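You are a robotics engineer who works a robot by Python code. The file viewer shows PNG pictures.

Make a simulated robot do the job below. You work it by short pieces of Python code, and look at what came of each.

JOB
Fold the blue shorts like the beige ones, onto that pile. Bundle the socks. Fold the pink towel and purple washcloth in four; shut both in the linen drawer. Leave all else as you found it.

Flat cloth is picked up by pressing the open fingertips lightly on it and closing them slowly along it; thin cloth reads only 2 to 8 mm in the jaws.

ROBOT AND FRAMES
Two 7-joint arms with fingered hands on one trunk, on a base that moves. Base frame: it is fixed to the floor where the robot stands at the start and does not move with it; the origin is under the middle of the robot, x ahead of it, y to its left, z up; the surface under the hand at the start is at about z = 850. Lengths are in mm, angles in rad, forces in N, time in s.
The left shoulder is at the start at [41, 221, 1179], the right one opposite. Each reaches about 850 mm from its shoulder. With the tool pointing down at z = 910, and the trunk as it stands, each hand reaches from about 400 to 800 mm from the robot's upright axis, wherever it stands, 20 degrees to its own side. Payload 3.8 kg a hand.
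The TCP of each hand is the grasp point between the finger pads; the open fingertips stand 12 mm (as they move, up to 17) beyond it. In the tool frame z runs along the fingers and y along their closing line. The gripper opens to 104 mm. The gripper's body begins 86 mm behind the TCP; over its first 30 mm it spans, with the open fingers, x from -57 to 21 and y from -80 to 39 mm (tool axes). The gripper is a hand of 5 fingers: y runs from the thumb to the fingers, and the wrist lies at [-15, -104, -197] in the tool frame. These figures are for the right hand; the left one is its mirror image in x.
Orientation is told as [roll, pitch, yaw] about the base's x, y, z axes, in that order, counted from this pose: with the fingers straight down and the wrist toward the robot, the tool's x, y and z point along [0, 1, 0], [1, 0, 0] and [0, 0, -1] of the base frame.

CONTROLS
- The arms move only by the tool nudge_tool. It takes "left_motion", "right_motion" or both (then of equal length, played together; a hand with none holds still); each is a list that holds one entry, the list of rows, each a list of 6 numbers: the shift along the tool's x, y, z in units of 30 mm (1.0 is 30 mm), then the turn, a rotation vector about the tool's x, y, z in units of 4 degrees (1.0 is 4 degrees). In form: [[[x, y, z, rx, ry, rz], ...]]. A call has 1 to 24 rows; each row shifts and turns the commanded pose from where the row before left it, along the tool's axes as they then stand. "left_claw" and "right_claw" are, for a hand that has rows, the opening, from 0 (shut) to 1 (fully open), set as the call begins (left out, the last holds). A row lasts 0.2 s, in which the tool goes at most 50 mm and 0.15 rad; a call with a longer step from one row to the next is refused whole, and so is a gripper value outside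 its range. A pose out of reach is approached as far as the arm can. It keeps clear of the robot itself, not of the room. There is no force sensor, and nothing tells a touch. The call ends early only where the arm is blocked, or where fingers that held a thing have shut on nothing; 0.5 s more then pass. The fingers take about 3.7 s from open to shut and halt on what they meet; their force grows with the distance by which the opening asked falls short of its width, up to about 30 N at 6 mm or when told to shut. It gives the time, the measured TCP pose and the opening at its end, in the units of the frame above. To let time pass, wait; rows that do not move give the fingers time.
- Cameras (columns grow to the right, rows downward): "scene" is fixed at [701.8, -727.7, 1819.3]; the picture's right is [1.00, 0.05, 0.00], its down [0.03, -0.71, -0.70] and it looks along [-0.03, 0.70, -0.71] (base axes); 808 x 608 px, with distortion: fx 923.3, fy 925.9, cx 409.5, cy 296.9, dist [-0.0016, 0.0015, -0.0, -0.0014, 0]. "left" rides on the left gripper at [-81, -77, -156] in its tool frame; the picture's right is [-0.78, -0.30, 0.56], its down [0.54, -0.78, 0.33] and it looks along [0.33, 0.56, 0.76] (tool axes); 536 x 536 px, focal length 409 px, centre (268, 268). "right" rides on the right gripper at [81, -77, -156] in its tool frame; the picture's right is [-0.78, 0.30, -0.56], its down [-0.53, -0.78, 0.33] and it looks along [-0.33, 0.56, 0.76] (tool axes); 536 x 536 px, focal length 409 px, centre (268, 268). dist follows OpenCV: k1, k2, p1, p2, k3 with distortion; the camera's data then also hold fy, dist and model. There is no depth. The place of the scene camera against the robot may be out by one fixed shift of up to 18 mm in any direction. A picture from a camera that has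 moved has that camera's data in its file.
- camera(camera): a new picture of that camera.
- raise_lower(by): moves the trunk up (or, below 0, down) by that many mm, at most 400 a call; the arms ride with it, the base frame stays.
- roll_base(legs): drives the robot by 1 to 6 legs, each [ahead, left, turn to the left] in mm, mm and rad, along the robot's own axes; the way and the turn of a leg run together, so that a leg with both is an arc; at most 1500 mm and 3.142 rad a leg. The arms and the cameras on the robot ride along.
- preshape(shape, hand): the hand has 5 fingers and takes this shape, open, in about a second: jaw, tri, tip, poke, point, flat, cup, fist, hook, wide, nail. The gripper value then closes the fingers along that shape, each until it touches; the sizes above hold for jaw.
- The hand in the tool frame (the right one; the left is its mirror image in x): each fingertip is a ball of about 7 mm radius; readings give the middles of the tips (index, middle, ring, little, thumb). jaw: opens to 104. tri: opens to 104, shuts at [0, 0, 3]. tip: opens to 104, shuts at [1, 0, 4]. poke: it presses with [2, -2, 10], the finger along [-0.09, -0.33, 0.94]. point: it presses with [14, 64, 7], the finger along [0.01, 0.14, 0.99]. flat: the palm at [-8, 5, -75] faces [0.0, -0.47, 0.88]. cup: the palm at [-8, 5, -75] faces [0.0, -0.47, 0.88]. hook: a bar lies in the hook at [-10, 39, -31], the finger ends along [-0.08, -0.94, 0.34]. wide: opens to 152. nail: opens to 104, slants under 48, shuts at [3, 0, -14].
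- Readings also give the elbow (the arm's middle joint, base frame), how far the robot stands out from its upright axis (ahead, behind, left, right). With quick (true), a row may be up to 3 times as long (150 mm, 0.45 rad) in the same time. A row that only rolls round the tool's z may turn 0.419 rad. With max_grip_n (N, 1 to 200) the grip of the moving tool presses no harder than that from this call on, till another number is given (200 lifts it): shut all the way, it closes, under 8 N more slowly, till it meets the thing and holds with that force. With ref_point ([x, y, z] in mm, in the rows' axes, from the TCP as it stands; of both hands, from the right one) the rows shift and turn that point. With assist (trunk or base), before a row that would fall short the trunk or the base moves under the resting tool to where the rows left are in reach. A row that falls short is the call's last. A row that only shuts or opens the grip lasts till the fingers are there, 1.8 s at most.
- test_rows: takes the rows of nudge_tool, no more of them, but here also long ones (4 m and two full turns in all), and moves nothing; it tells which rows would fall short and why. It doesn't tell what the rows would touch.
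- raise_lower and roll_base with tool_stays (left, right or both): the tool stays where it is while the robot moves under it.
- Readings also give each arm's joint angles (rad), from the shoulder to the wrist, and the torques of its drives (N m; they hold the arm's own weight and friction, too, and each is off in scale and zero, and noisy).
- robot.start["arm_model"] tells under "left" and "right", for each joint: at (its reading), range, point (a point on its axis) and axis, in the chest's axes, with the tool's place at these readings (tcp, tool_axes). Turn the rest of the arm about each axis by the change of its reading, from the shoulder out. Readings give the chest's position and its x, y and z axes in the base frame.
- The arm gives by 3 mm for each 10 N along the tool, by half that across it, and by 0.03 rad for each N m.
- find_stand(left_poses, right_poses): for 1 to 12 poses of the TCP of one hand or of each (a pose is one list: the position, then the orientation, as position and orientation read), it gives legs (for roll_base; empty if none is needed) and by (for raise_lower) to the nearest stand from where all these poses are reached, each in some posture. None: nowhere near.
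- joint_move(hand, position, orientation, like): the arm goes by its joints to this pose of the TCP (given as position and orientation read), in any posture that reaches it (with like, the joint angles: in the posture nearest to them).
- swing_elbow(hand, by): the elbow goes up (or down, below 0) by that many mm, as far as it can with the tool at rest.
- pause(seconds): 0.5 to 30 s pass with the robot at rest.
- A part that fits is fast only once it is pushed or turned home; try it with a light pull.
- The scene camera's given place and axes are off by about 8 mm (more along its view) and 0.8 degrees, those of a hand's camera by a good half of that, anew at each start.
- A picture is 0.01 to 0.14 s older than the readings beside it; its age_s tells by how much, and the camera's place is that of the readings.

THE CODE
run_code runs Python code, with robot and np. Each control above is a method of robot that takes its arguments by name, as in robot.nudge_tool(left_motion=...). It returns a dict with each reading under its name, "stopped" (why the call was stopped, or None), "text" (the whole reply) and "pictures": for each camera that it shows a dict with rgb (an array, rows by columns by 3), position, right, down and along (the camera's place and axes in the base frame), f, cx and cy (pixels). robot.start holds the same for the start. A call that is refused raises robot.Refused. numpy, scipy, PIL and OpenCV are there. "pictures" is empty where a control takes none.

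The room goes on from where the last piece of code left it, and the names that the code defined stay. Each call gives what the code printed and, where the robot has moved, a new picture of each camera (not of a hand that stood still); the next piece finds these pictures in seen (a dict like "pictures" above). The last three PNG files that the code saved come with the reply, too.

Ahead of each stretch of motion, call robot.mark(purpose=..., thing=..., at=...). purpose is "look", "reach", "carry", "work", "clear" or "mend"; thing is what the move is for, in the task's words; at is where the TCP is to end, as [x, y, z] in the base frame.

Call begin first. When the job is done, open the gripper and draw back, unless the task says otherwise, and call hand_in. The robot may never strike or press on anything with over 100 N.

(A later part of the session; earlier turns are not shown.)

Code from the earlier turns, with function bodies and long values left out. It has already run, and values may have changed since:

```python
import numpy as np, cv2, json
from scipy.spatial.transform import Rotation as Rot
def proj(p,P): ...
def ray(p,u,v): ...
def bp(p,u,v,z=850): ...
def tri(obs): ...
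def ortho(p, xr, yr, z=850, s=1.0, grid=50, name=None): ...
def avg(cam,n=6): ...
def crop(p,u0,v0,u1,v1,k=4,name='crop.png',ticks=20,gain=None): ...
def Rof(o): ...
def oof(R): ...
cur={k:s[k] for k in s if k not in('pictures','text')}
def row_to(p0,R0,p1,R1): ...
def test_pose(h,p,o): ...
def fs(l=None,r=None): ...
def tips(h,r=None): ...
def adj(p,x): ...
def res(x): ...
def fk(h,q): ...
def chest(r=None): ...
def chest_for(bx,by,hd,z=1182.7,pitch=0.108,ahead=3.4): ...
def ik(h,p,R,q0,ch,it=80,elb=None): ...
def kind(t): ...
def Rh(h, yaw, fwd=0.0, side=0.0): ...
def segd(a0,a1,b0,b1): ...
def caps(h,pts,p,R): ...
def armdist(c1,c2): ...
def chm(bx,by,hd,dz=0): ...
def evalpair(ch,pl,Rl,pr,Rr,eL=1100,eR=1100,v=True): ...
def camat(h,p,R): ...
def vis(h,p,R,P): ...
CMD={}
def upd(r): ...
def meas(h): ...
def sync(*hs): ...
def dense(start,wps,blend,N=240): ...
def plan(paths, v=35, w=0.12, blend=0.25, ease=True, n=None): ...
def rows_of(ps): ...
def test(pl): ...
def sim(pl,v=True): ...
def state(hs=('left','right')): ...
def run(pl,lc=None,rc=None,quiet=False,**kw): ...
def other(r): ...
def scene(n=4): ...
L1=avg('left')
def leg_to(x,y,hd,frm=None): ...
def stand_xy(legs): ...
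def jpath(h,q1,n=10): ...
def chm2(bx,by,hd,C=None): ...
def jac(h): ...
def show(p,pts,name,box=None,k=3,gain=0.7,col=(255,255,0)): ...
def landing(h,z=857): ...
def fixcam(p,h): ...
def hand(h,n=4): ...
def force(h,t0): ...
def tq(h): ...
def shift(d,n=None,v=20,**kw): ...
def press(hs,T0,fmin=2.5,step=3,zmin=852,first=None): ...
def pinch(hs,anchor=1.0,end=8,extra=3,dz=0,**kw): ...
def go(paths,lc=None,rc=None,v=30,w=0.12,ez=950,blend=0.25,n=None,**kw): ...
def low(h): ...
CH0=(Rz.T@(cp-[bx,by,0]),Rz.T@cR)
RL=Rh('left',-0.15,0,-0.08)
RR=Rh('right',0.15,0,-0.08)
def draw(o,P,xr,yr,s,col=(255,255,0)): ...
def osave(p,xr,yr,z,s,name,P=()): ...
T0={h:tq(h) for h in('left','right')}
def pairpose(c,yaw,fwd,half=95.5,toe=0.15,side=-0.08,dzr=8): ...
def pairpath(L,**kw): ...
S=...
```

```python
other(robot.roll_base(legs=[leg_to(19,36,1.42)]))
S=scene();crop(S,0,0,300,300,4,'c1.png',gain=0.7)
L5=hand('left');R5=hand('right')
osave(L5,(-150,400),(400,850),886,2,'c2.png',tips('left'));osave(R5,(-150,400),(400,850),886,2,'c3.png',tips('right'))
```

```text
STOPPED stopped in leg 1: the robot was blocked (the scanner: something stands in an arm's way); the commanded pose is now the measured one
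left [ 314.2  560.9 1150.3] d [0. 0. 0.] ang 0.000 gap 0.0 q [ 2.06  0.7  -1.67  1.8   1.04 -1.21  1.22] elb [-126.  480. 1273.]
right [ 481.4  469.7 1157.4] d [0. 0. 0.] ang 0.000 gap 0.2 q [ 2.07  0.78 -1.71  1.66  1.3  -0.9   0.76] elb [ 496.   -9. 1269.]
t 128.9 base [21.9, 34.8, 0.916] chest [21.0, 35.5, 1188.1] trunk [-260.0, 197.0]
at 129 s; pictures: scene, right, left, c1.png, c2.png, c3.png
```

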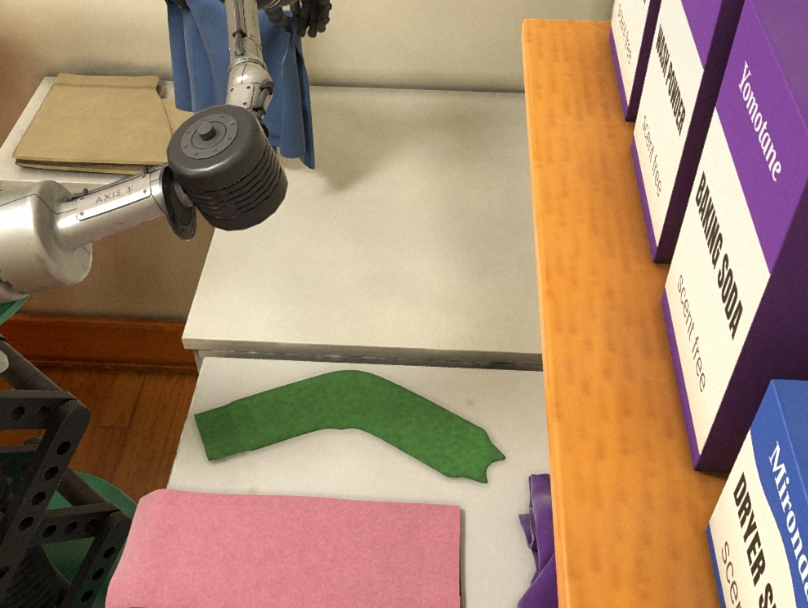

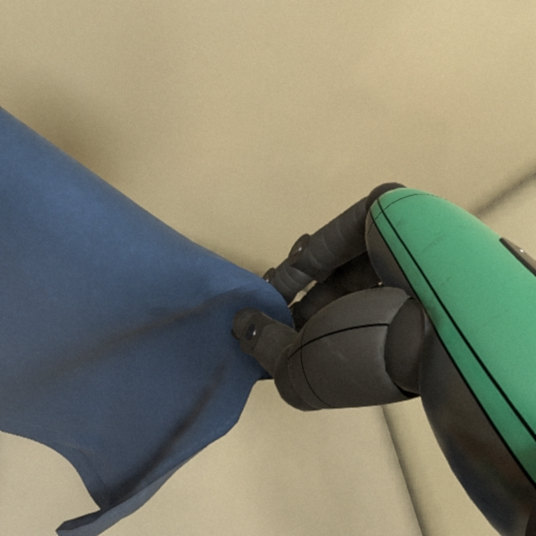

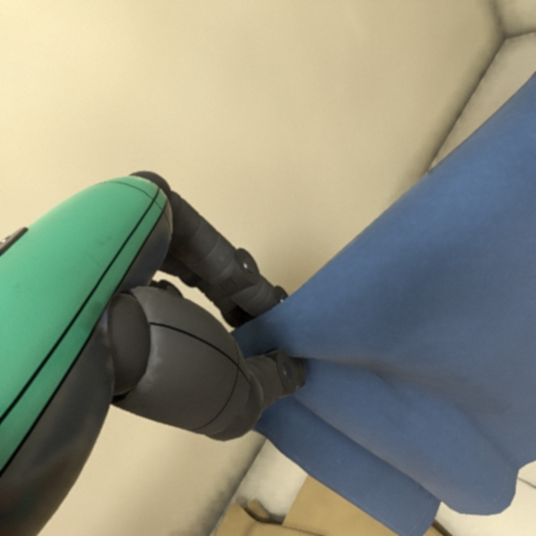

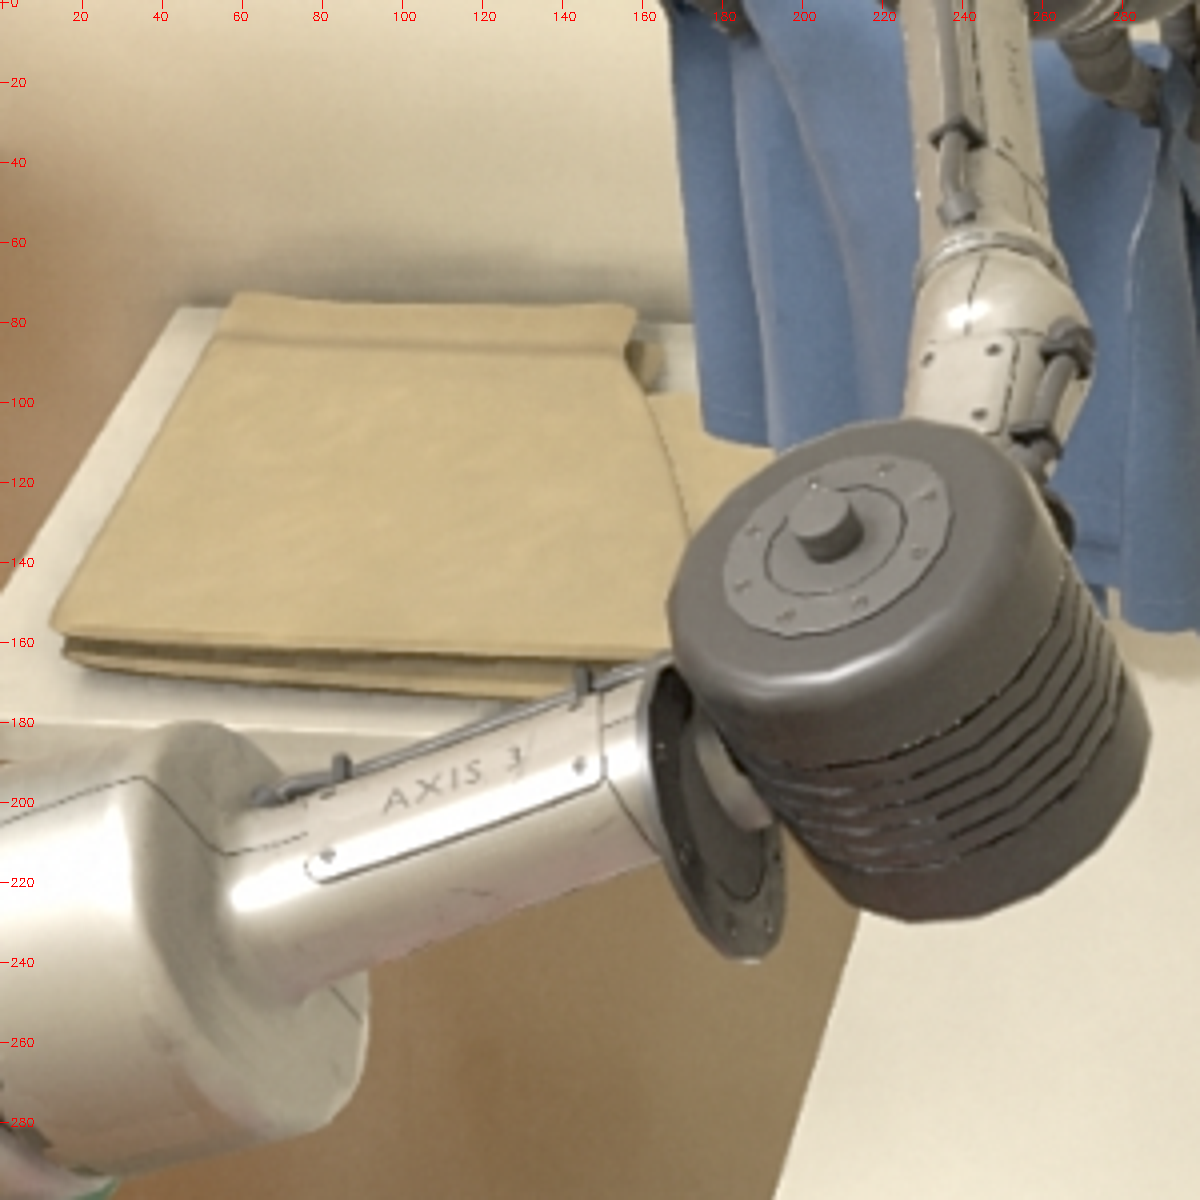

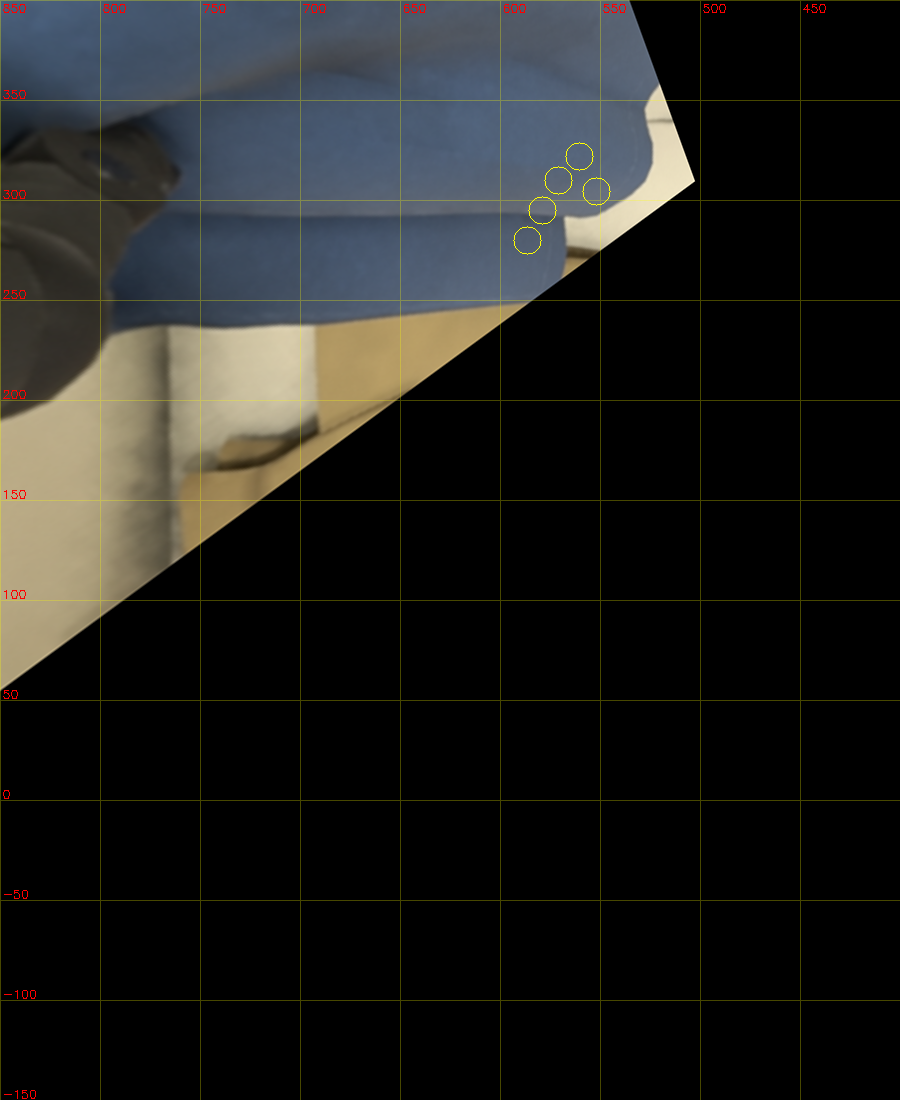

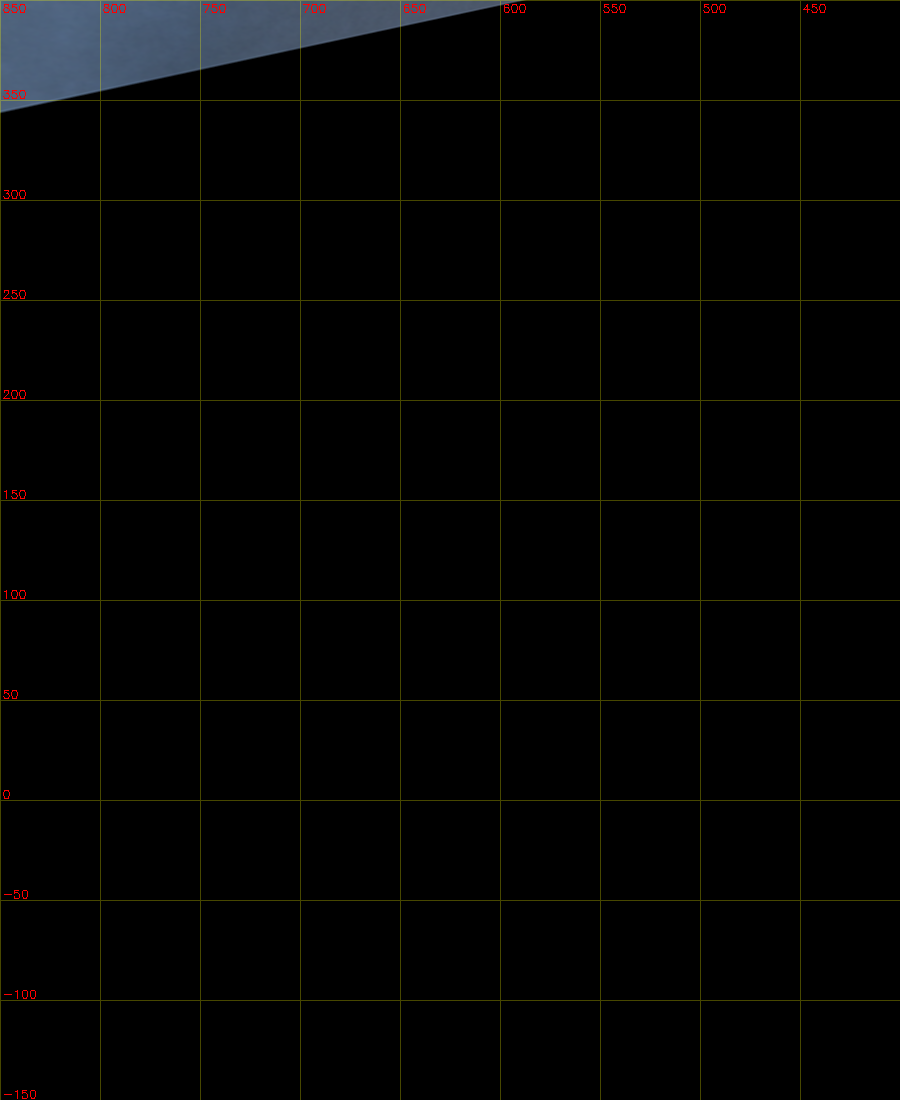

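```python
import os,glob
print(sorted(os.listdir('pics'))[:12],len(os.listdir('pics')))
def hitplane(p,u,v,ax,val):
    d=ray(p,u,v);t=(val-p['position'][ax])/d[ax];return (p['position']+t*d).round()
for uv in ((60,520),(100,440),(150,530),(200,534),(275,518),(230,527),(100,530)):
    print(uv,'wall',hitplane(L1,*uv,1,797),'floor',hitplane(L1,*uv,2,0))
for uv in ((0,0),(0,50),(0,200),(0,310),(0,360)):
    print(uv,'wall',hitplane(S,*uv,1,797))
crop(L1,0,380,400,536,3,'c1.png',gain=0.7);
```

```text
['000_left.json', '000_left.png', '000_right.json', '000_right.png', '000_scene.json', '000_scene.png', '001_left.json', '001_left.png', '001_right.json', '001_right.png', '001_scene.json', '001_scene.png'] 588
(60, 520) wall [-547.  797. 1110.] floor [ 65841. -24807.      0.]
(100, 440) wall [-251.  797. 1048.] floor [-16942.   9930.      0.]
(150, 530) wall [-726.  797.  908.] floor [-6533.  2699.     0.]
(200, 534) wall [-851.  797.  754.] floor [-3761.  1659.     0.]
(275, 518) wall [-883.  797.  506.] floor [-2035.  1130.     0.]
(230, 527) wall [-858.  797.  662.] floor [-2876.  1392.     0.]
(100, 530) wall [-650.  797. 1028.] floor [-18279.   6964.      0.]
(0, 0) wall [-108.  797. 1004.]
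(0, 50) wall [-140.  797.  902.]
(0, 200) wall [-257.  797.  532.]
(0, 310) wall [-368.  797.  179.]
(0, 360) wall [-428.  797.  -12.]
at 129 s; pictures: c1.png
```

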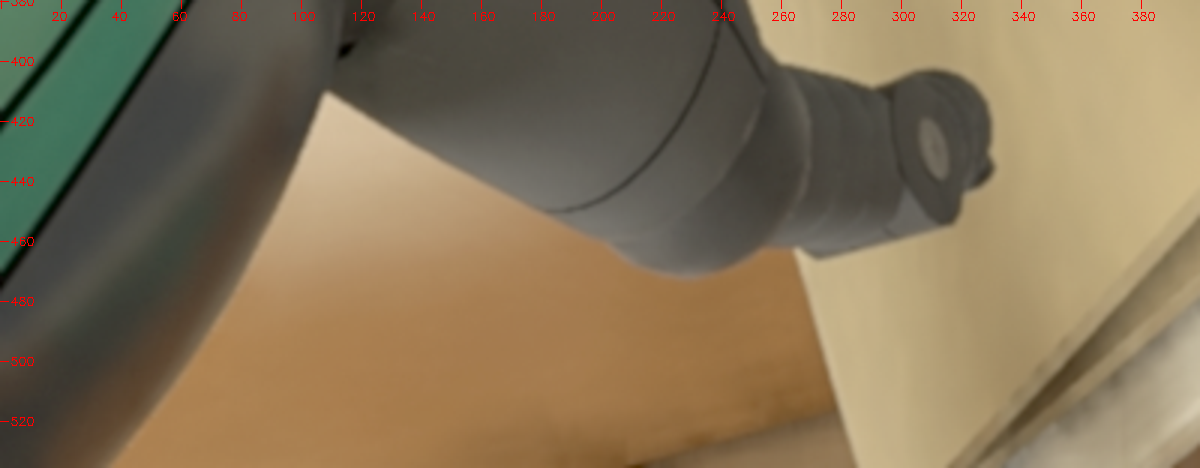

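```python
def simq(pl,q0s,ch=None,every=3):
    ch=ch or chest();res={}
    for h,ps in pl.items():
        q=np.array(q0s.get(h,cur[h+'_joint angles']));L=[]
        for i,(p,R) in enumerate(ps):
            q,e,a,pts=ik(h,p,R,q,ch,it=25);L.append((q,e,pts,caps(h,pts,p,R)))
            if i%every==0 or i==len(ps)-1: print(h,i,p.round(),'e%.0f'%e,q.round(2),'elb',pts[3].round(),'ext %.0f'%np.linalg.norm(pts[5]-pts[1]))
        res[h]=L
    if len(res)==2: print('gap',round(min(armdist(a[3],b[3]) for a,b in zip(res['left'],res['right']))))
    return res
LAY=[([250,650,1150],1.35,0.5),([128,738,1140],1.57,0.65),([126,530,915],1.57,0.6)]
pl=plan(pairpath(LAY),v=25,w=0.08)
for ez in (1050,980):
    q,e,a,pts=ik('left',*CMD['left'],cur['left_joint angles'],chest(),elb=ez,it=200);print(q.round(2),e,pts[3])
    simq({'left':pl['left']},{'left':q})
simq({'right':pl['right']},{});
```

```text
[ 1.1   0.17 -0.46  1.8   0.22 -1.75  0.51] 3.1202152535827646e-06 [  -4.333  428.874 1050.147]
left 0 [ 314.  561. 1150.] e0 [ 1.1   0.17 -0.46  1.8   0.22 -1.75  0.51] elb [  -4.  429. 1050.] ext 433
left 3 [ 272.  590. 1150.] e0 [ 1.04  0.27 -0.41  1.89  0.2  -1.74  0.51] elb [ -35.  437. 1038.] ext 412
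left 6 [ 217.  629. 1150.] e0 [ 0.96  0.39 -0.32  1.98  0.17 -1.7   0.5 ] elb [ -76.  441. 1026.] ext 391
left 9 [ 161.  666. 1149.] e0 [ 0.86  0.5  -0.22  2.04  0.16 -1.63  0.5 ] elb [-117.  440. 1015.] ext 377
left 12 [ 105.  699. 1146.] e0 [ 0.74  0.59 -0.11  2.08  0.13 -1.55  0.5 ] elb [-157.  432. 1006.] ext 367
left 15 [  55.  721. 1136.] e0 [ 0.6   0.66  0.01  2.11  0.09 -1.46  0.53] elb [-191.  417.  995.] ext 358
left 18 [  34.  700. 1100.] e0 [ 0.38  0.65  0.09  2.23  0.02 -1.41  0.59] elb [-218.  383.  971.] ext 326
left 21 [  32.  652. 1047.] e0 [ 0.13  0.6   0.09  2.39 -0.11 -1.37  0.67] elb [-242.  331.  946.] ext 284
left 24 [ 31. 602. 993.] e7 [-0.12  0.53  0.04  2.48 -0.3  -1.29  0.77] elb [-266.  270.  933.] ext 259
left 27 [ 31. 552. 939.] e28 [-0.36  0.47 -0.06  2.48 -0.55 -1.18  0.91] elb [-289.  208.  937.] ext 259
left 29 [ 31. 530. 915.] e27 [-0.45  0.44 -0.12  2.48 -0.67 -1.13  0.98] elb [-297.  184.  942.] ext 259
[ 0.98 -0.21 -0.18  1.8  -0.19 -1.76  0.14] 2.7223322589590294e-06 [  65.36   349.053 1024.483]
left 0 [ 314.  561. 1150.] e0 [ 0.98 -0.21 -0.18  1.8  -0.19 -1.76  0.14] elb [  65.  349. 1024.] ext 433
left 3 [ 272.  590. 1150.] e0 [ 0.93 -0.14 -0.13  1.89 -0.2  -1.74  0.12] elb [  45.  358. 1011.] ext 412
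left 6 [ 217.  629. 1150.] e0 [ 0.87 -0.06 -0.05  1.98 -0.2  -1.7   0.09] elb [ 19. 368. 996.] ext 391
left 9 [ 161.  666. 1149.] e0 [ 0.82  0.02  0.04  2.04 -0.19 -1.62  0.07] elb [ -8. 375. 983.] ext 377
left 12 [ 105.  699. 1146.] e0 [ 0.75  0.09  0.14  2.08 -0.18 -1.53  0.05] elb [-35. 377. 970.] ext 367
left 15 [  55.  721. 1136.] e0 [ 0.66  0.14  0.23  2.11 -0.18 -1.44  0.05] elb [-60. 370. 955.] ext 358
left 18 [  34.  700. 1100.] e0 [ 0.49  0.1   0.26  2.23 -0.2  -1.36  0.07] elb [-79. 331. 926.] ext 326
left 21 [  32.  652. 1047.] e0 [ 0.23  0.02  0.22  2.39 -0.27 -1.27  0.13] elb [-101.  259.  898.] ext 284
left 24 [ 31. 602. 993.] e7 [-0.06 -0.08  0.15  2.48 -0.37 -1.1   0.21] elb [-128.  175.  892.] ext 259
left 27 [ 31. 552. 939.] e30 [-0.36 -0.17  0.04  2.48 -0.52 -0.87  0.32] elb [-154.   89.  914.] ext 259
left 29 [ 31. 530. 915.] e29 [-0.48 -0.22 -0.    2.48 -0.61 -0.75  0.39] elb [-161.   56.  931.] ext 259
right 0 [ 481.  470. 1157.] e0 [ 2.07  0.78 -1.71  1.66  1.3  -0.9   0.76] elb [ 496.   -9. 1269.] ext 462
right 3 [ 444.  512. 1158.] e0 [ 2.04  0.66 -1.7   1.6   1.25 -0.83  0.79] elb [ 486.   26. 1270.] ext 475
right 6 [ 396.  568. 1158.] e0 [ 2.    0.48 -1.69  1.47  1.2  -0.73  0.79] elb [ 465.   73. 1267.] ext 500
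right 9 [ 346.  623. 1157.] e0 [ 1.95  0.3  -1.68  1.3   1.18 -0.62  0.74] elb [ 435.  120. 1260.] ext 530
right 12 [ 294.  674. 1154.] e0 [ 1.89  0.09 -1.66  1.08  1.21 -0.5   0.63] elb [ 393.  163. 1246.] ext 563
right 15 [ 245.  713. 1144.] e0 [ 1.83 -0.1  -1.64  0.84  1.32 -0.39  0.42] elb [ 347.  195. 1226.] ext 591
right 18 [ 225.  700. 1108.] e0 [ 1.79 -0.04 -1.69  1.    1.04 -0.33  0.7 ] elb [ 363.  188. 1214.] ext 573
right 21 [ 223.  652. 1055.] e0 [ 1.64  0.14 -1.61  1.32  0.61 -0.44  0.98] elb [ 408.  159. 1173.] ext 527
right 24 [ 222.  602. 1001.] e0 [ 1.48  0.29 -1.57  1.55  0.36 -0.52  1.09] elb [ 435.  126. 1128.] ext 484
right 27 [222. 552. 947.] e0 [ 1.31  0.41 -1.56  1.73  0.16 -0.56  1.15] elb [ 450.   88. 1086.] ext 449
right 29 [221. 530. 923.] e0 [ 1.24  0.46 -1.55  1.78  0.07 -0.57  1.17] elb [ 454.   70. 1069.] ext 436
at 129 s; pictures: none, as the robot has not moved
```

```python
other(robot.swing_elbow(hand='left',by=-232))
other(robot.roll_base(legs=[leg_to(22,-10,1.45)]))
for h in T0: print(h,cur[h+'_fingertips'])
```

```text
left [ 313.9  560.7 1150. ] d [0. 0. 0.] ang 0.000 gap 0.0 q [ 1.07  0.1  -0.4   1.8   0.14 -1.77  0.44] elb [   9.  415. 1041.]
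right [ 481.2  469.6 1157.5] d [0. 0. 0.] ang 0.000 gap 0.2 q [ 2.07  0.78 -1.71  1.66  1.3  -0.9   0.76] elb [ 496.   -9. 1269.]
t 131.2 base [21.9, 34.8, 0.916] chest [20.9, 35.6, 1188.1] trunk [-260.0, 197.0]
STOPPED stopped in leg 1: the robot was blocked (the scanner: something stands in an arm's way); the commanded pose is now the measured one
left [ 123.4  600.2 1150.2] d [0. 0. 0.] ang 0.000 gap 0.0 q [ 1.07  0.1  -0.4   1.8   0.14 -1.77  0.44] elb [-117.  362. 1041.]
right [ 311.4  568.6 1157.7] d [0. 0. 0.] ang 0.000 gap 0.0 q [ 2.07  0.78 -1.71  1.66  1.3  -0.9   0.76] elb [ 482.  121. 1269.]
t 136.8 base [18.1, 9.2, 1.252] chest [18.4, 7.8, 1188.1] trunk [-260.0, 196.0]
left [[-6.2, 3.2, 4.2], [9.8, 5.2, 3.3], [26.4, 1.5, 1.4], [42.6, 1.8, -12.0], [3.4, -15.2, 2.5]]
right [[4.8, 16.0, 6.2], [-11.3, -1.9, 0.0], [-27.2, 1.1, 0.0], [-41.8, 2.4, -12.8], [10.6, 2.3, -1.7]]
at 137 s; pictures: scene, right, left
```

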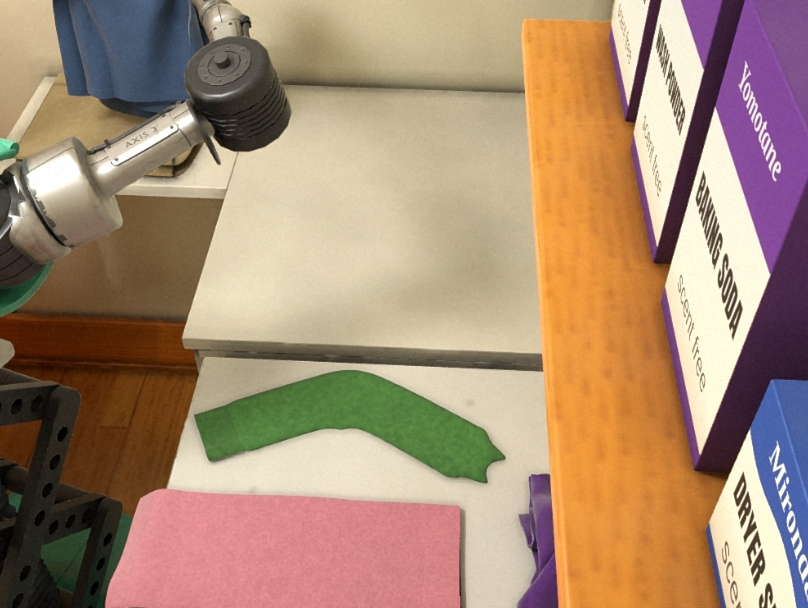

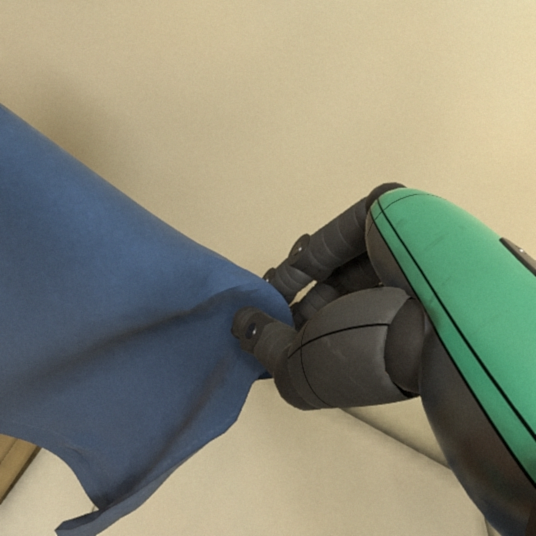

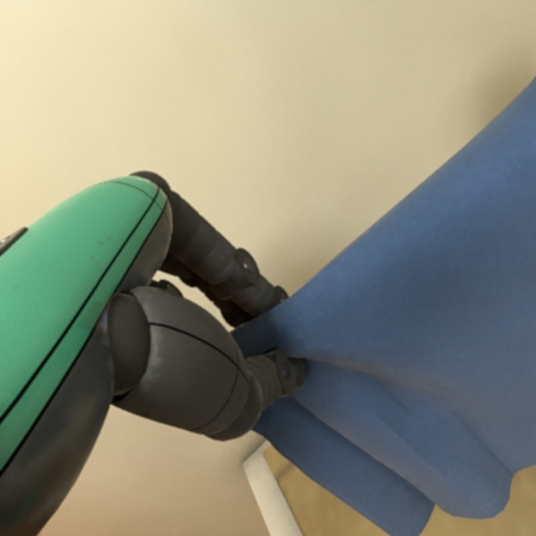

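```python
LAY=[([130,738,1140],1.57,0.55),([126,530,915],1.57,0.55)]
pl=plan(pairpath(LAY),v=25,w=0.08)
simq(pl,{});test(pl)
S=scene();crop(S,0,0,300,200,5,'c1.png',gain=0.7)
# ends of the hanging cloth, assumed in the vertical plane through the two pinches
a=tips('left')[[0,4]].mean(0);b=tips('right')[[0,4]].mean(0);nrm=np.cross(b-a,[0,0,1]);nrm/=np.linalg.norm(nrm)
def hitp(p,u,v,a,nrm):
    d=ray(p,u,v);return (p['position']+d*((a-p['position'])@nrm)/(d@nrm)).round()
print(a,b,[hitp(S,u,v,a,nrm) for u,v in((69,95),(100,97),(112,110),(150,116),(175,105))])
```

```text
left 0 [ 123.  600. 1150.] e0 [ 1.07  0.1  -0.4   1.8   0.14 -1.77  0.44] elb [-117.  363. 1041.] ext 433
left 3 [  97.  640. 1147.] e0 [ 1.05  0.16 -0.37  1.77  0.12 -1.65  0.42] elb [-136.  364. 1037.] ext 440
left 6 [  65.  690. 1142.] e0 [ 1.02  0.23 -0.34  1.71  0.08 -1.48  0.41] elb [-157.  364. 1032.] ext 453
left 9 [  41.  711. 1123.] e0 [ 0.95  0.28 -0.32  1.71  0.03 -1.36  0.43] elb [-175.  355. 1017.] ext 452
left 12 [  34.  681. 1079.] e0 [ 0.77  0.31 -0.33  1.87 -0.03 -1.34  0.5 ] elb [-196.  325.  980.] ext 416
left 15 [  32.  633. 1026.] e0 [ 0.55  0.35 -0.36  2.05 -0.13 -1.32  0.58] elb [-219.  280.  946.] ext 374
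left 18 [ 32. 584. 973.] e0 [ 0.33  0.38 -0.41  2.18 -0.26 -1.26  0.67] elb [-243.  229.  922.] ext 342
left 21 [ 31. 537. 923.] e0 [ 0.13  0.4  -0.46  2.25 -0.42 -1.18  0.79] elb [-265.  179.  911.] ext 323
left 22 [ 31. 530. 915.] e0 [ 0.1   0.4  -0.47  2.25 -0.45 -1.17  0.81] elb [-269.  171.  910.] ext 322
right 0 [ 311.  569. 1158.] e0 [ 2.07  0.78 -1.71  1.66  1.3  -0.9   0.76] elb [ 482.  122. 1268.] ext 462
right 3 [ 286.  618. 1155.] e0 [ 2.01  0.64 -1.71  1.51  1.25 -0.79  0.74] elb [ 458.  157. 1264.] ext 493
right 6 [ 255.  679. 1150.] e0 [ 1.94  0.45 -1.7   1.27  1.22 -0.64  0.67] elb [ 420.  199. 1253.] ext 535
right 9 [ 232.  709. 1131.] e0 [ 1.88  0.36 -1.71  1.15  1.15 -0.52  0.67] elb [ 398.  219. 1237.] ext 552
right 12 [ 225.  681. 1087.] e0 [ 1.81  0.46 -1.72  1.36  0.86 -0.51  0.94] elb [ 424.  204. 1217.] ext 519
right 15 [ 223.  633. 1034.] e0 [ 1.69  0.6  -1.68  1.61  0.55 -0.58  1.14] elb [ 455.  177. 1184.] ext 472
right 18 [223. 584. 981.] e0 [ 1.54  0.72 -1.66  1.81  0.3  -0.64  1.28] elb [ 477.  148. 1149.] ext 431
right 21 [222. 537. 931.] e0 [ 1.38  0.81 -1.65  1.94  0.07 -0.68  1.39] elb [ 489.  118. 1118.] ext 400
right 22 [221. 530. 923.] e0 [ 1.36  0.83 -1.65  1.96  0.03 -0.69  1.41] elb [ 491.  114. 1113.] ext 396
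gap 23
22 rows: every row is in reach
[ 123.26   595.202 1145.282] [ 303.751  578.03  1158.509] [array([ 63., 601., 939.]), array([118., 596., 940.]), array([134., 594., 916.]), array([200., 588., 911.]), array([249., 583., 938.])]
at 137 s; pictures: scene, c1.png
```

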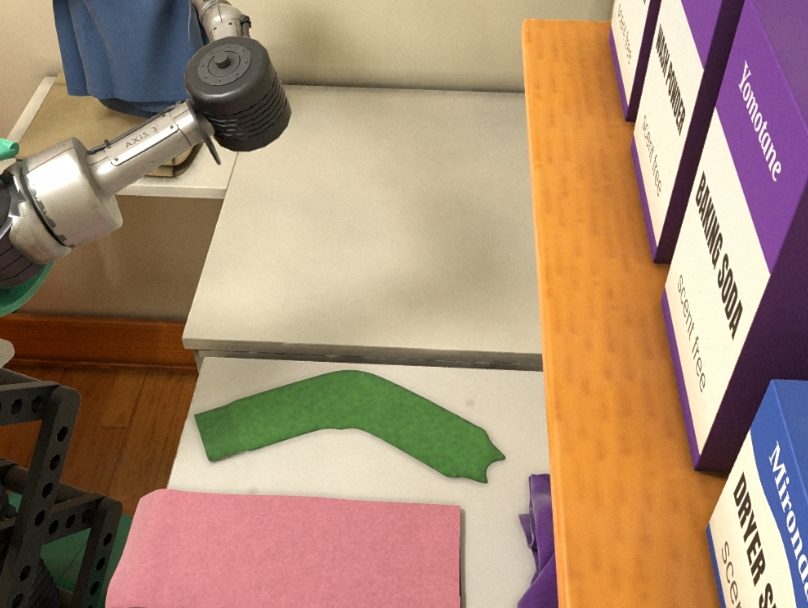

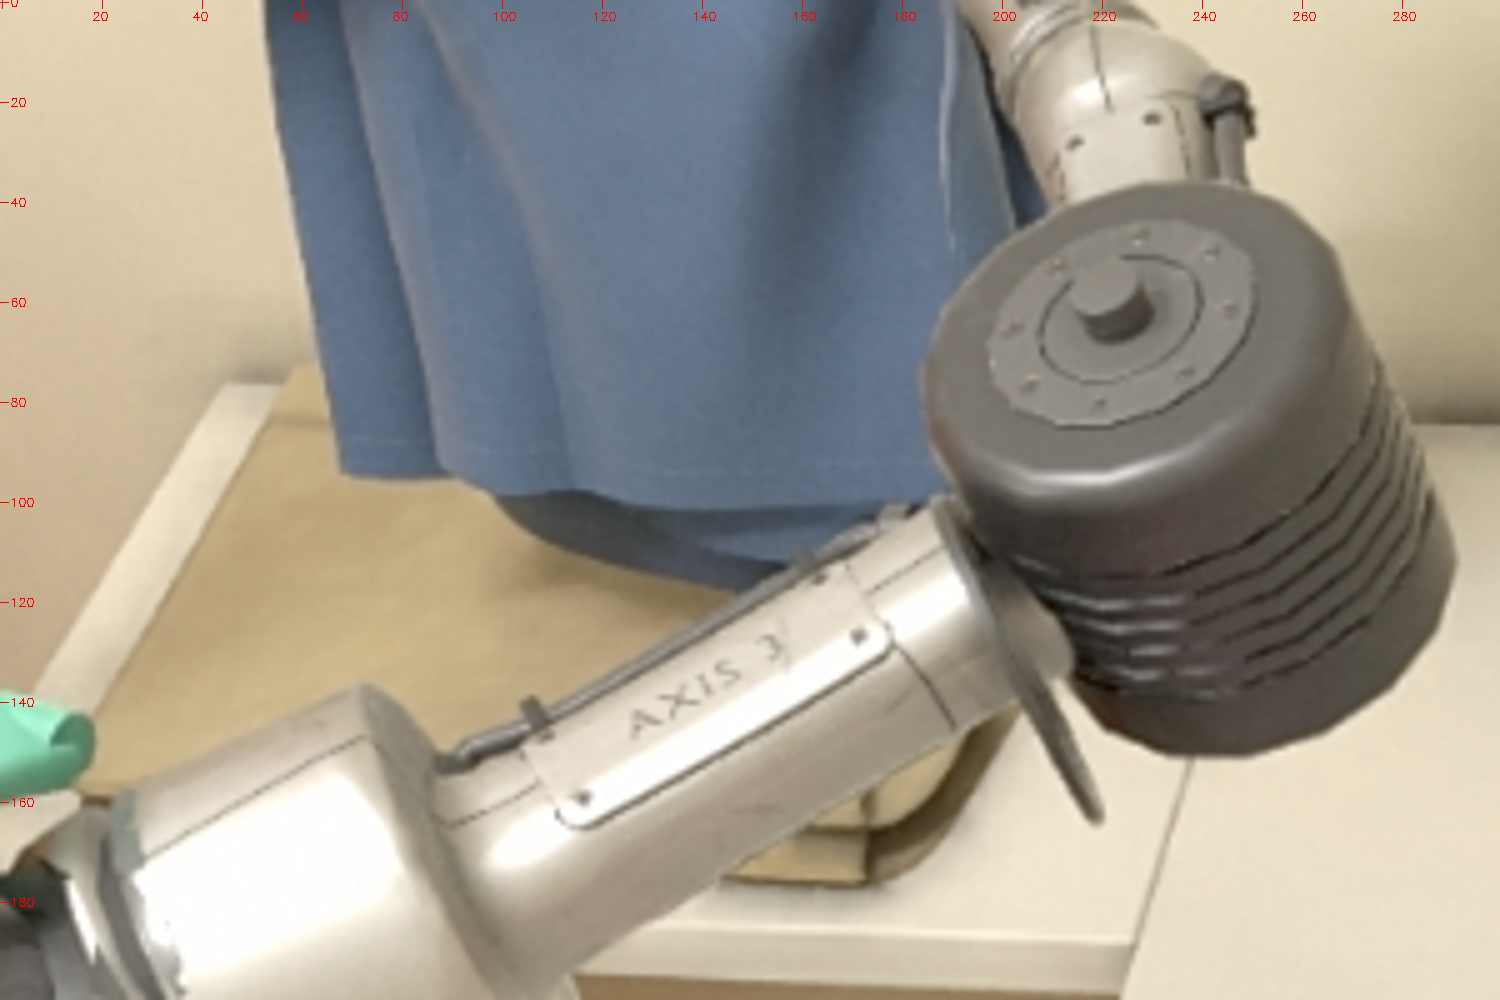

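```python
other(robot.swing_elbow(hand='left',by=-25))
pl=plan(pairpath([([150,746,1142],1.57,0.55)]),v=20,w=0.08)
r=simq(pl,{})
if r['left'][-1][2][3][0]>-135 and test(pl):
    run(pl)
    pl=plan(pairpath([([134,660,1050],1.57,0.55),([131,570,962],1.57,0.55)]),v=18,w=0.08)
    r=simq(pl,{})
    S=scene();crop(S,0,0,300,200,5,'c1.png',gain=0.7)
```

```text
left [ 124.   599.6 1149.7] d [0. 0. 0.] ang 0.000 gap 0.0 q [ 1.02 -0.04 -0.3   1.8   0.   -1.78  0.3 ] elb [ -85.  344. 1030.]
right [ 311.9  568.4 1157.8] d [0. 0. 0.] ang 0.000 gap 0.0 q [ 2.07  0.78 -1.71  1.66  1.3  -0.9   0.76] elb [ 482.  121. 1269.]
t 137.8 base [18.1, 9.2, 1.252] chest [18.9, 7.5, 1188.1] trunk [-260.0, 196.0]
left 0 [ 124.  600. 1150.] e0 [ 1.02 -0.03 -0.3   1.8  -0.   -1.78  0.31] elb [ -84.  344. 1030.] ext 432
left 3 [ 107.  635. 1148.] e0 [ 1.01  0.01 -0.27  1.76 -0.02 -1.67  0.29] elb [ -97.  348. 1028.] ext 442
left 6 [  86.  680. 1145.] e0 [ 1.01  0.06 -0.25  1.68 -0.04 -1.52  0.29] elb [-111.  353. 1028.] ext 459
left 9 [  64.  726. 1143.] e0 [ 1.02  0.1  -0.23  1.58 -0.07 -1.36  0.3 ] elb [-122.  357. 1031.] ext 479
left 11 [  55.  746. 1142.] e0 [ 1.03  0.11 -0.22  1.53 -0.09 -1.29  0.31] elb [-126.  360. 1033.] ext 489
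right 0 [ 312.  568. 1158.] e0 [ 2.07  0.78 -1.71  1.66  1.3  -0.9   0.76] elb [ 482.  121. 1268.] ext 463
right 3 [ 296.  611. 1156.] e0 [ 2.02  0.66 -1.7   1.52  1.27 -0.8   0.72] elb [ 464.  150. 1265.] ext 490
right 6 [ 275.  666. 1153.] e0 [ 1.96  0.51 -1.7   1.3   1.26 -0.67  0.64] elb [ 432.  187. 1255.] ext 530
right 9 [ 254.  722. 1151.] e0 [ 1.88  0.32 -1.66  1.01  1.34 -0.54  0.45] elb [ 388.  224. 1240.] ext 572
right 11 [ 245.  746. 1150.] e0 [ 1.84  0.21 -1.63  0.83  1.42 -0.5   0.29] elb [ 362.  240. 1230.] ext 591
gap 23
11 rows: every row is in reach
STOPPED stopped in row 6 (left hand): the arm was blocked; the commanded pose is now the measured one
left [  99.6  650.3 1147. ] d [ 45.1 -95.8   5. ] ang 0.201 gap 0.0 q [ 1.08  0.2  -0.41  1.73  0.14 -1.61  0.45] elb [-144.  369. 1044.]
right [ 287.5  630.  1154.7] d [  42.  -115.9    4.7] ang 0.199 gap 0.0 q [ 1.99  0.61 -1.69  1.45  1.26 -0.77  0.69] elb [ 452.  165. 1261.]
t 139.3 base [18.1, 9.1, 1.252] chest [18.9, 7.0, 1187.7] trunk [-259.0, 197.0]
left 0 [ 100.  650. 1147.] e0 [ 1.08  0.2  -0.41  1.73  0.14 -1.61  0.45] elb [-143.  369. 1044.] ext 448
left 3 [  78.  654. 1113.] e0 [ 0.94  0.26 -0.41  1.83  0.08 -1.52  0.49] elb [-169.  352. 1013.] ext 426
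left 6 [  52.  655. 1069.] e0 [ 0.76  0.34 -0.4   1.92 -0.01 -1.4   0.56] elb [-202.  324.  981.] ext 404
left 9 [  39.  636. 1028.] e0 [ 0.6   0.39 -0.41  2.02 -0.1  -1.33  0.63] elb [-226.  292.  956.] ext 380
left 12 [ 36. 599. 991.] e0 [ 0.44  0.42 -0.44  2.13 -0.2  -1.3   0.71] elb [-245.  257.  937.] ext 353
left 15 [ 36. 570. 962.] e0 [ 0.32  0.44 -0.47  2.2  -0.28 -1.27  0.77] elb [-259.  229.  927.] ext 336
right 0 [ 288.  630. 1155.] e0 [ 1.99  0.61 -1.69  1.45  1.26 -0.77  0.69] elb [ 453.  164. 1261.] ext 505
right 3 [ 267.  640. 1121.] e0 [ 1.93  0.59 -1.72  1.48  1.1  -0.66  0.81] elb [ 451.  172. 1245.] ext 498
right 6 [ 242.  651. 1077.] e0 [ 1.82  0.56 -1.73  1.5   0.83 -0.57  0.98] elb [ 447.  182. 1218.] ext 494
right 9 [ 230.  635. 1036.] e0 [ 1.7   0.6  -1.7   1.6   0.58 -0.56  1.13] elb [ 456.  176. 1188.] ext 476
right 12 [227. 599. 999.] e0 [ 1.6   0.69 -1.67  1.75  0.39 -0.61  1.24] elb [ 473.  155. 1162.] ext 444
right 15 [226. 570. 970.] e0 [ 1.51  0.76 -1.66  1.85  0.25 -0.65  1.31] elb [ 483.  137. 1143.] ext 421
gap 22
at 140 s; pictures: scene, right, left, c1.png
```

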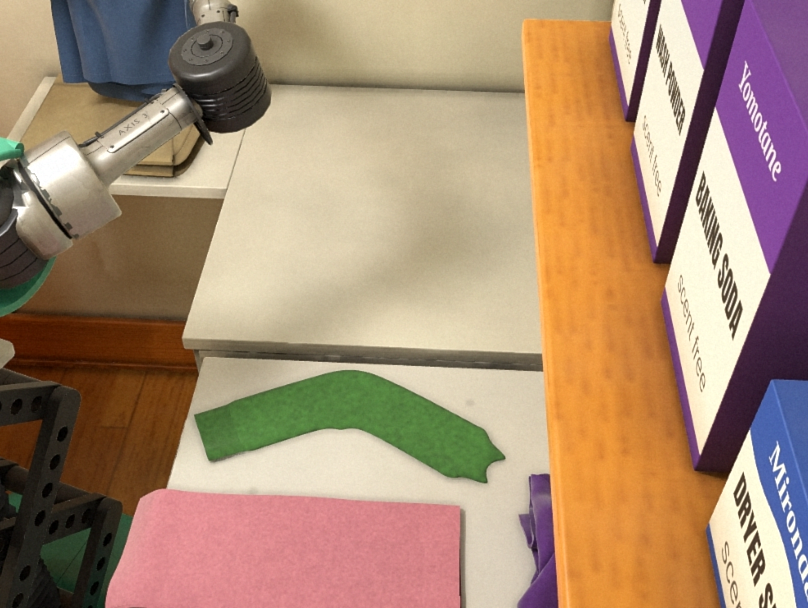

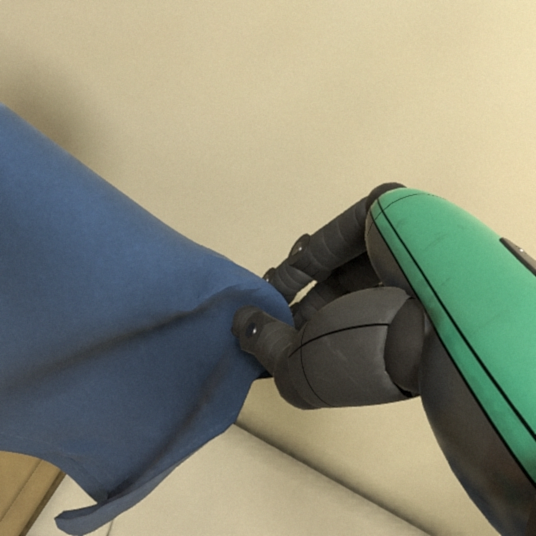

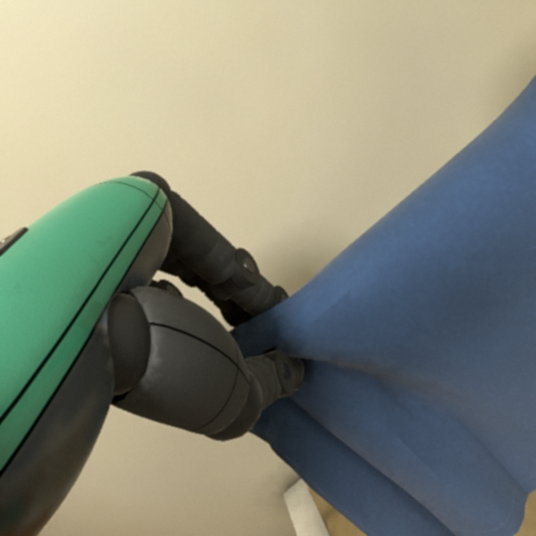

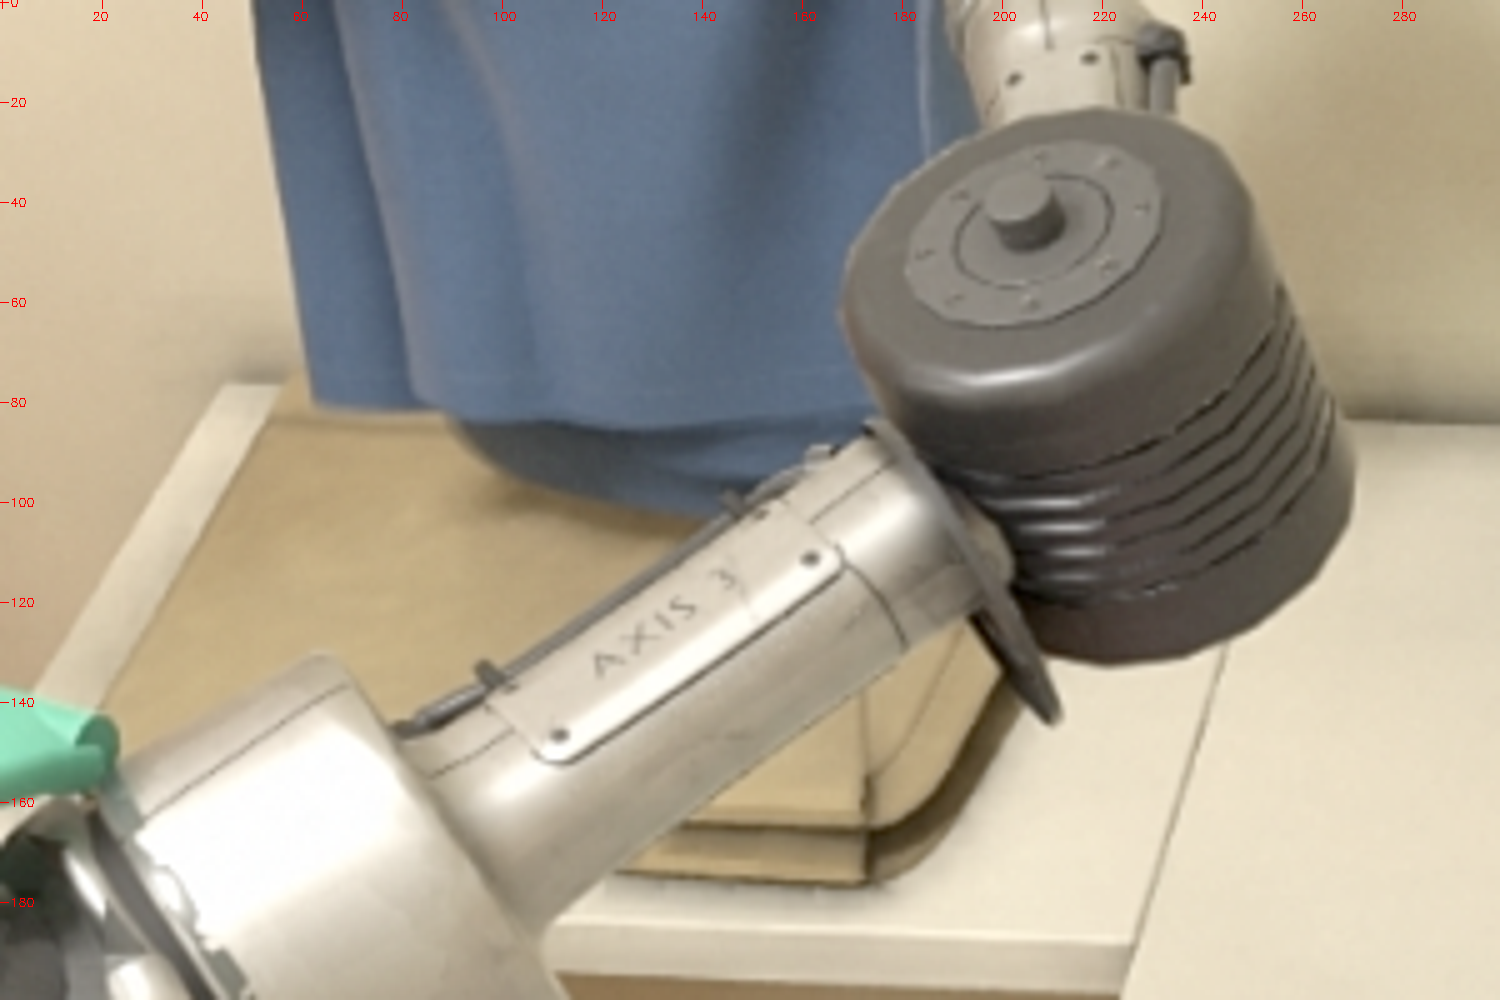

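```python
QL=np.array(cur['left_joint angles']);QR=np.array(cur['right_joint angles'])
for st in ((16,-85,1.57),):
    for c,fw in (([150,735,1140],1.0),([132,630,1030],0.85),([130,515,915],0.65)):
        a,b=pairpose(c,1.57,fw);evalpair(chm2(*st,C=CH0),*a,*b,eL=1080,eR=1200)
robot.mark(purpose='mend',thing='blue shorts: take a stand from which the left elbow stays clear',at=[100,550,1147])
bx,by,hd=cur['robot x, y, heading']
other(robot.roll_base(legs=[leg_to(bx+2,-92,hd)]))
for h in T0: print(h,cur[h+'_fingertips'])
```

```text
L err 0 0.00 ext 605 [ 1.28 -0.28 -0.27  0.67 -0.71 -0.33  0.74] [-114.  218. 1100.] 
  R err 0 0.00 ext 569 [ 1.77  0.63 -1.79  1.03 -0.44 -0.29  2.09] [ 388.  204. 1198.] gap 23
  L err 0 0.00 ext 515 [ 1.29  0.33 -1.31  1.39 -0.23 -0.85  1.37] [-270.  217. 1080.] 
  R err 0 0.00 ext 477 [ 1.83  0.87 -2.03  1.59 -0.29 -0.58  2.02] [ 446.  159. 1200.] gap 23
  L err 0 0.00 ext 448 [ 1.3   0.48 -1.64  1.73 -0.14 -1.1   1.6 ] [-312.  203. 1080.] 
  R err 0 0.00 ext 403 [ 1.9   0.99 -2.33  1.93 -0.3  -0.75  2.09] [ 472.  130. 1200.] gap 23
STOPPED stopped in leg 1: the robot was blocked (the scanner: something stands in an arm's way); the commanded pose is now the measured one
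left [  99.7  651.  1146.4] d [0. 0. 0.] ang 0.000 gap 0.0 q [ 1.08  0.2  -0.41  1.73  0.14 -1.61  0.45] elb [-144.  369. 1044.]
right [ 287.4  630.8 1154.2] d [0. 0. 0.] ang 0.000 gap 0.0 q [ 1.99  0.61 -1.69  1.45  1.26 -0.77  0.69] elb [ 452.  165. 1261.]
t 141.3 base [18.1, 9.2, 1.252] chest [18.4, 8.0, 1187.9] trunk [-260.0, 197.0]
left [[-6.2, 3.2, 4.2], [9.8, 5.2, 3.3], [26.4, 1.5, 1.4], [42.6, 1.8, -12.0], [3.4, -15.2, 2.5]]
right [[4.8, 16.0, 6.2], [-11.3, -1.9, 0.0], [-27.2, 1.1, 0.0], [-41.8, 2.4, -12.8], [11.4, 3.6, -1.3]]
at 141 s; pictures: scene
```

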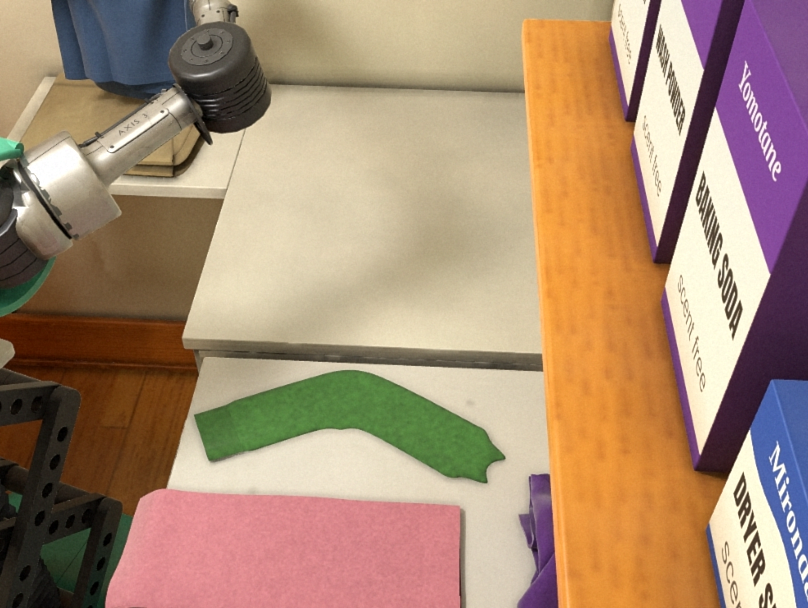

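```python
run({'right':[CMD['right'],CMD['right']]},max_grip_n=12)
print(cur['right_fingertips'])
m=(20,0,1.12)
other(robot.roll_base(legs=[leg_to(*m),leg_to(17,-90,1.12,frm=m)]))
for h in T0: print(h,cur[h+'_fingertips'])
```

```text
right [ 287.4  630.8 1154.2] d [0. 0. 0.] ang 0.002 gap 0.0 q [ 1.99  0.61 -1.69  1.45  1.26 -0.77  0.69] elb [ 452.  165. 1261.]
t 144.2 base [18.1, 9.2, 1.252] chest [18.4, 7.9, 1187.9] trunk [-260.0, 197.0]
[[4.3, 16.3, 5.6], [-10.7, -0.8, 0.7], [-27.2, 1.1, 0.0], [-41.8, 2.4, -12.8], [8.3, 2.2, -1.4]]
left [ 184.6  536.2 1145.6] d [0. 0. 0.] ang 0.000 gap 0.0 q [ 1.08  0.2  -0.41  1.73  0.14 -1.61  0.45] elb [ -94.  288. 1044.]
right [ 367.9  490.7 1153.2] d [0. 0. 0.] ang 0.000 gap 0.0 q [ 1.99  0.61 -1.69  1.45  1.26 -0.77  0.69] elb [ 469.    6. 1261.]
t 146.6 base [18.9, -92.2, 1.12] chest [18.2, -90.3, 1187.7] trunk [-260.0, 197.0]
left [[-6.2, 3.2, 4.2], [9.8, 5.2, 3.3], [26.4, 1.5, 1.4], [42.6, 1.8, -12.0], [1.3, -15.1, 3.2]]
right [[6.2, 14.0, 5.6], [-10.8, -0.3, 1.4], [-26.3, 0.0, 0.0], [-41.7, 2.1, -11.8], [8.9, -0.8, 1.8]]
at 147 s; pictures: scene, right, left
```

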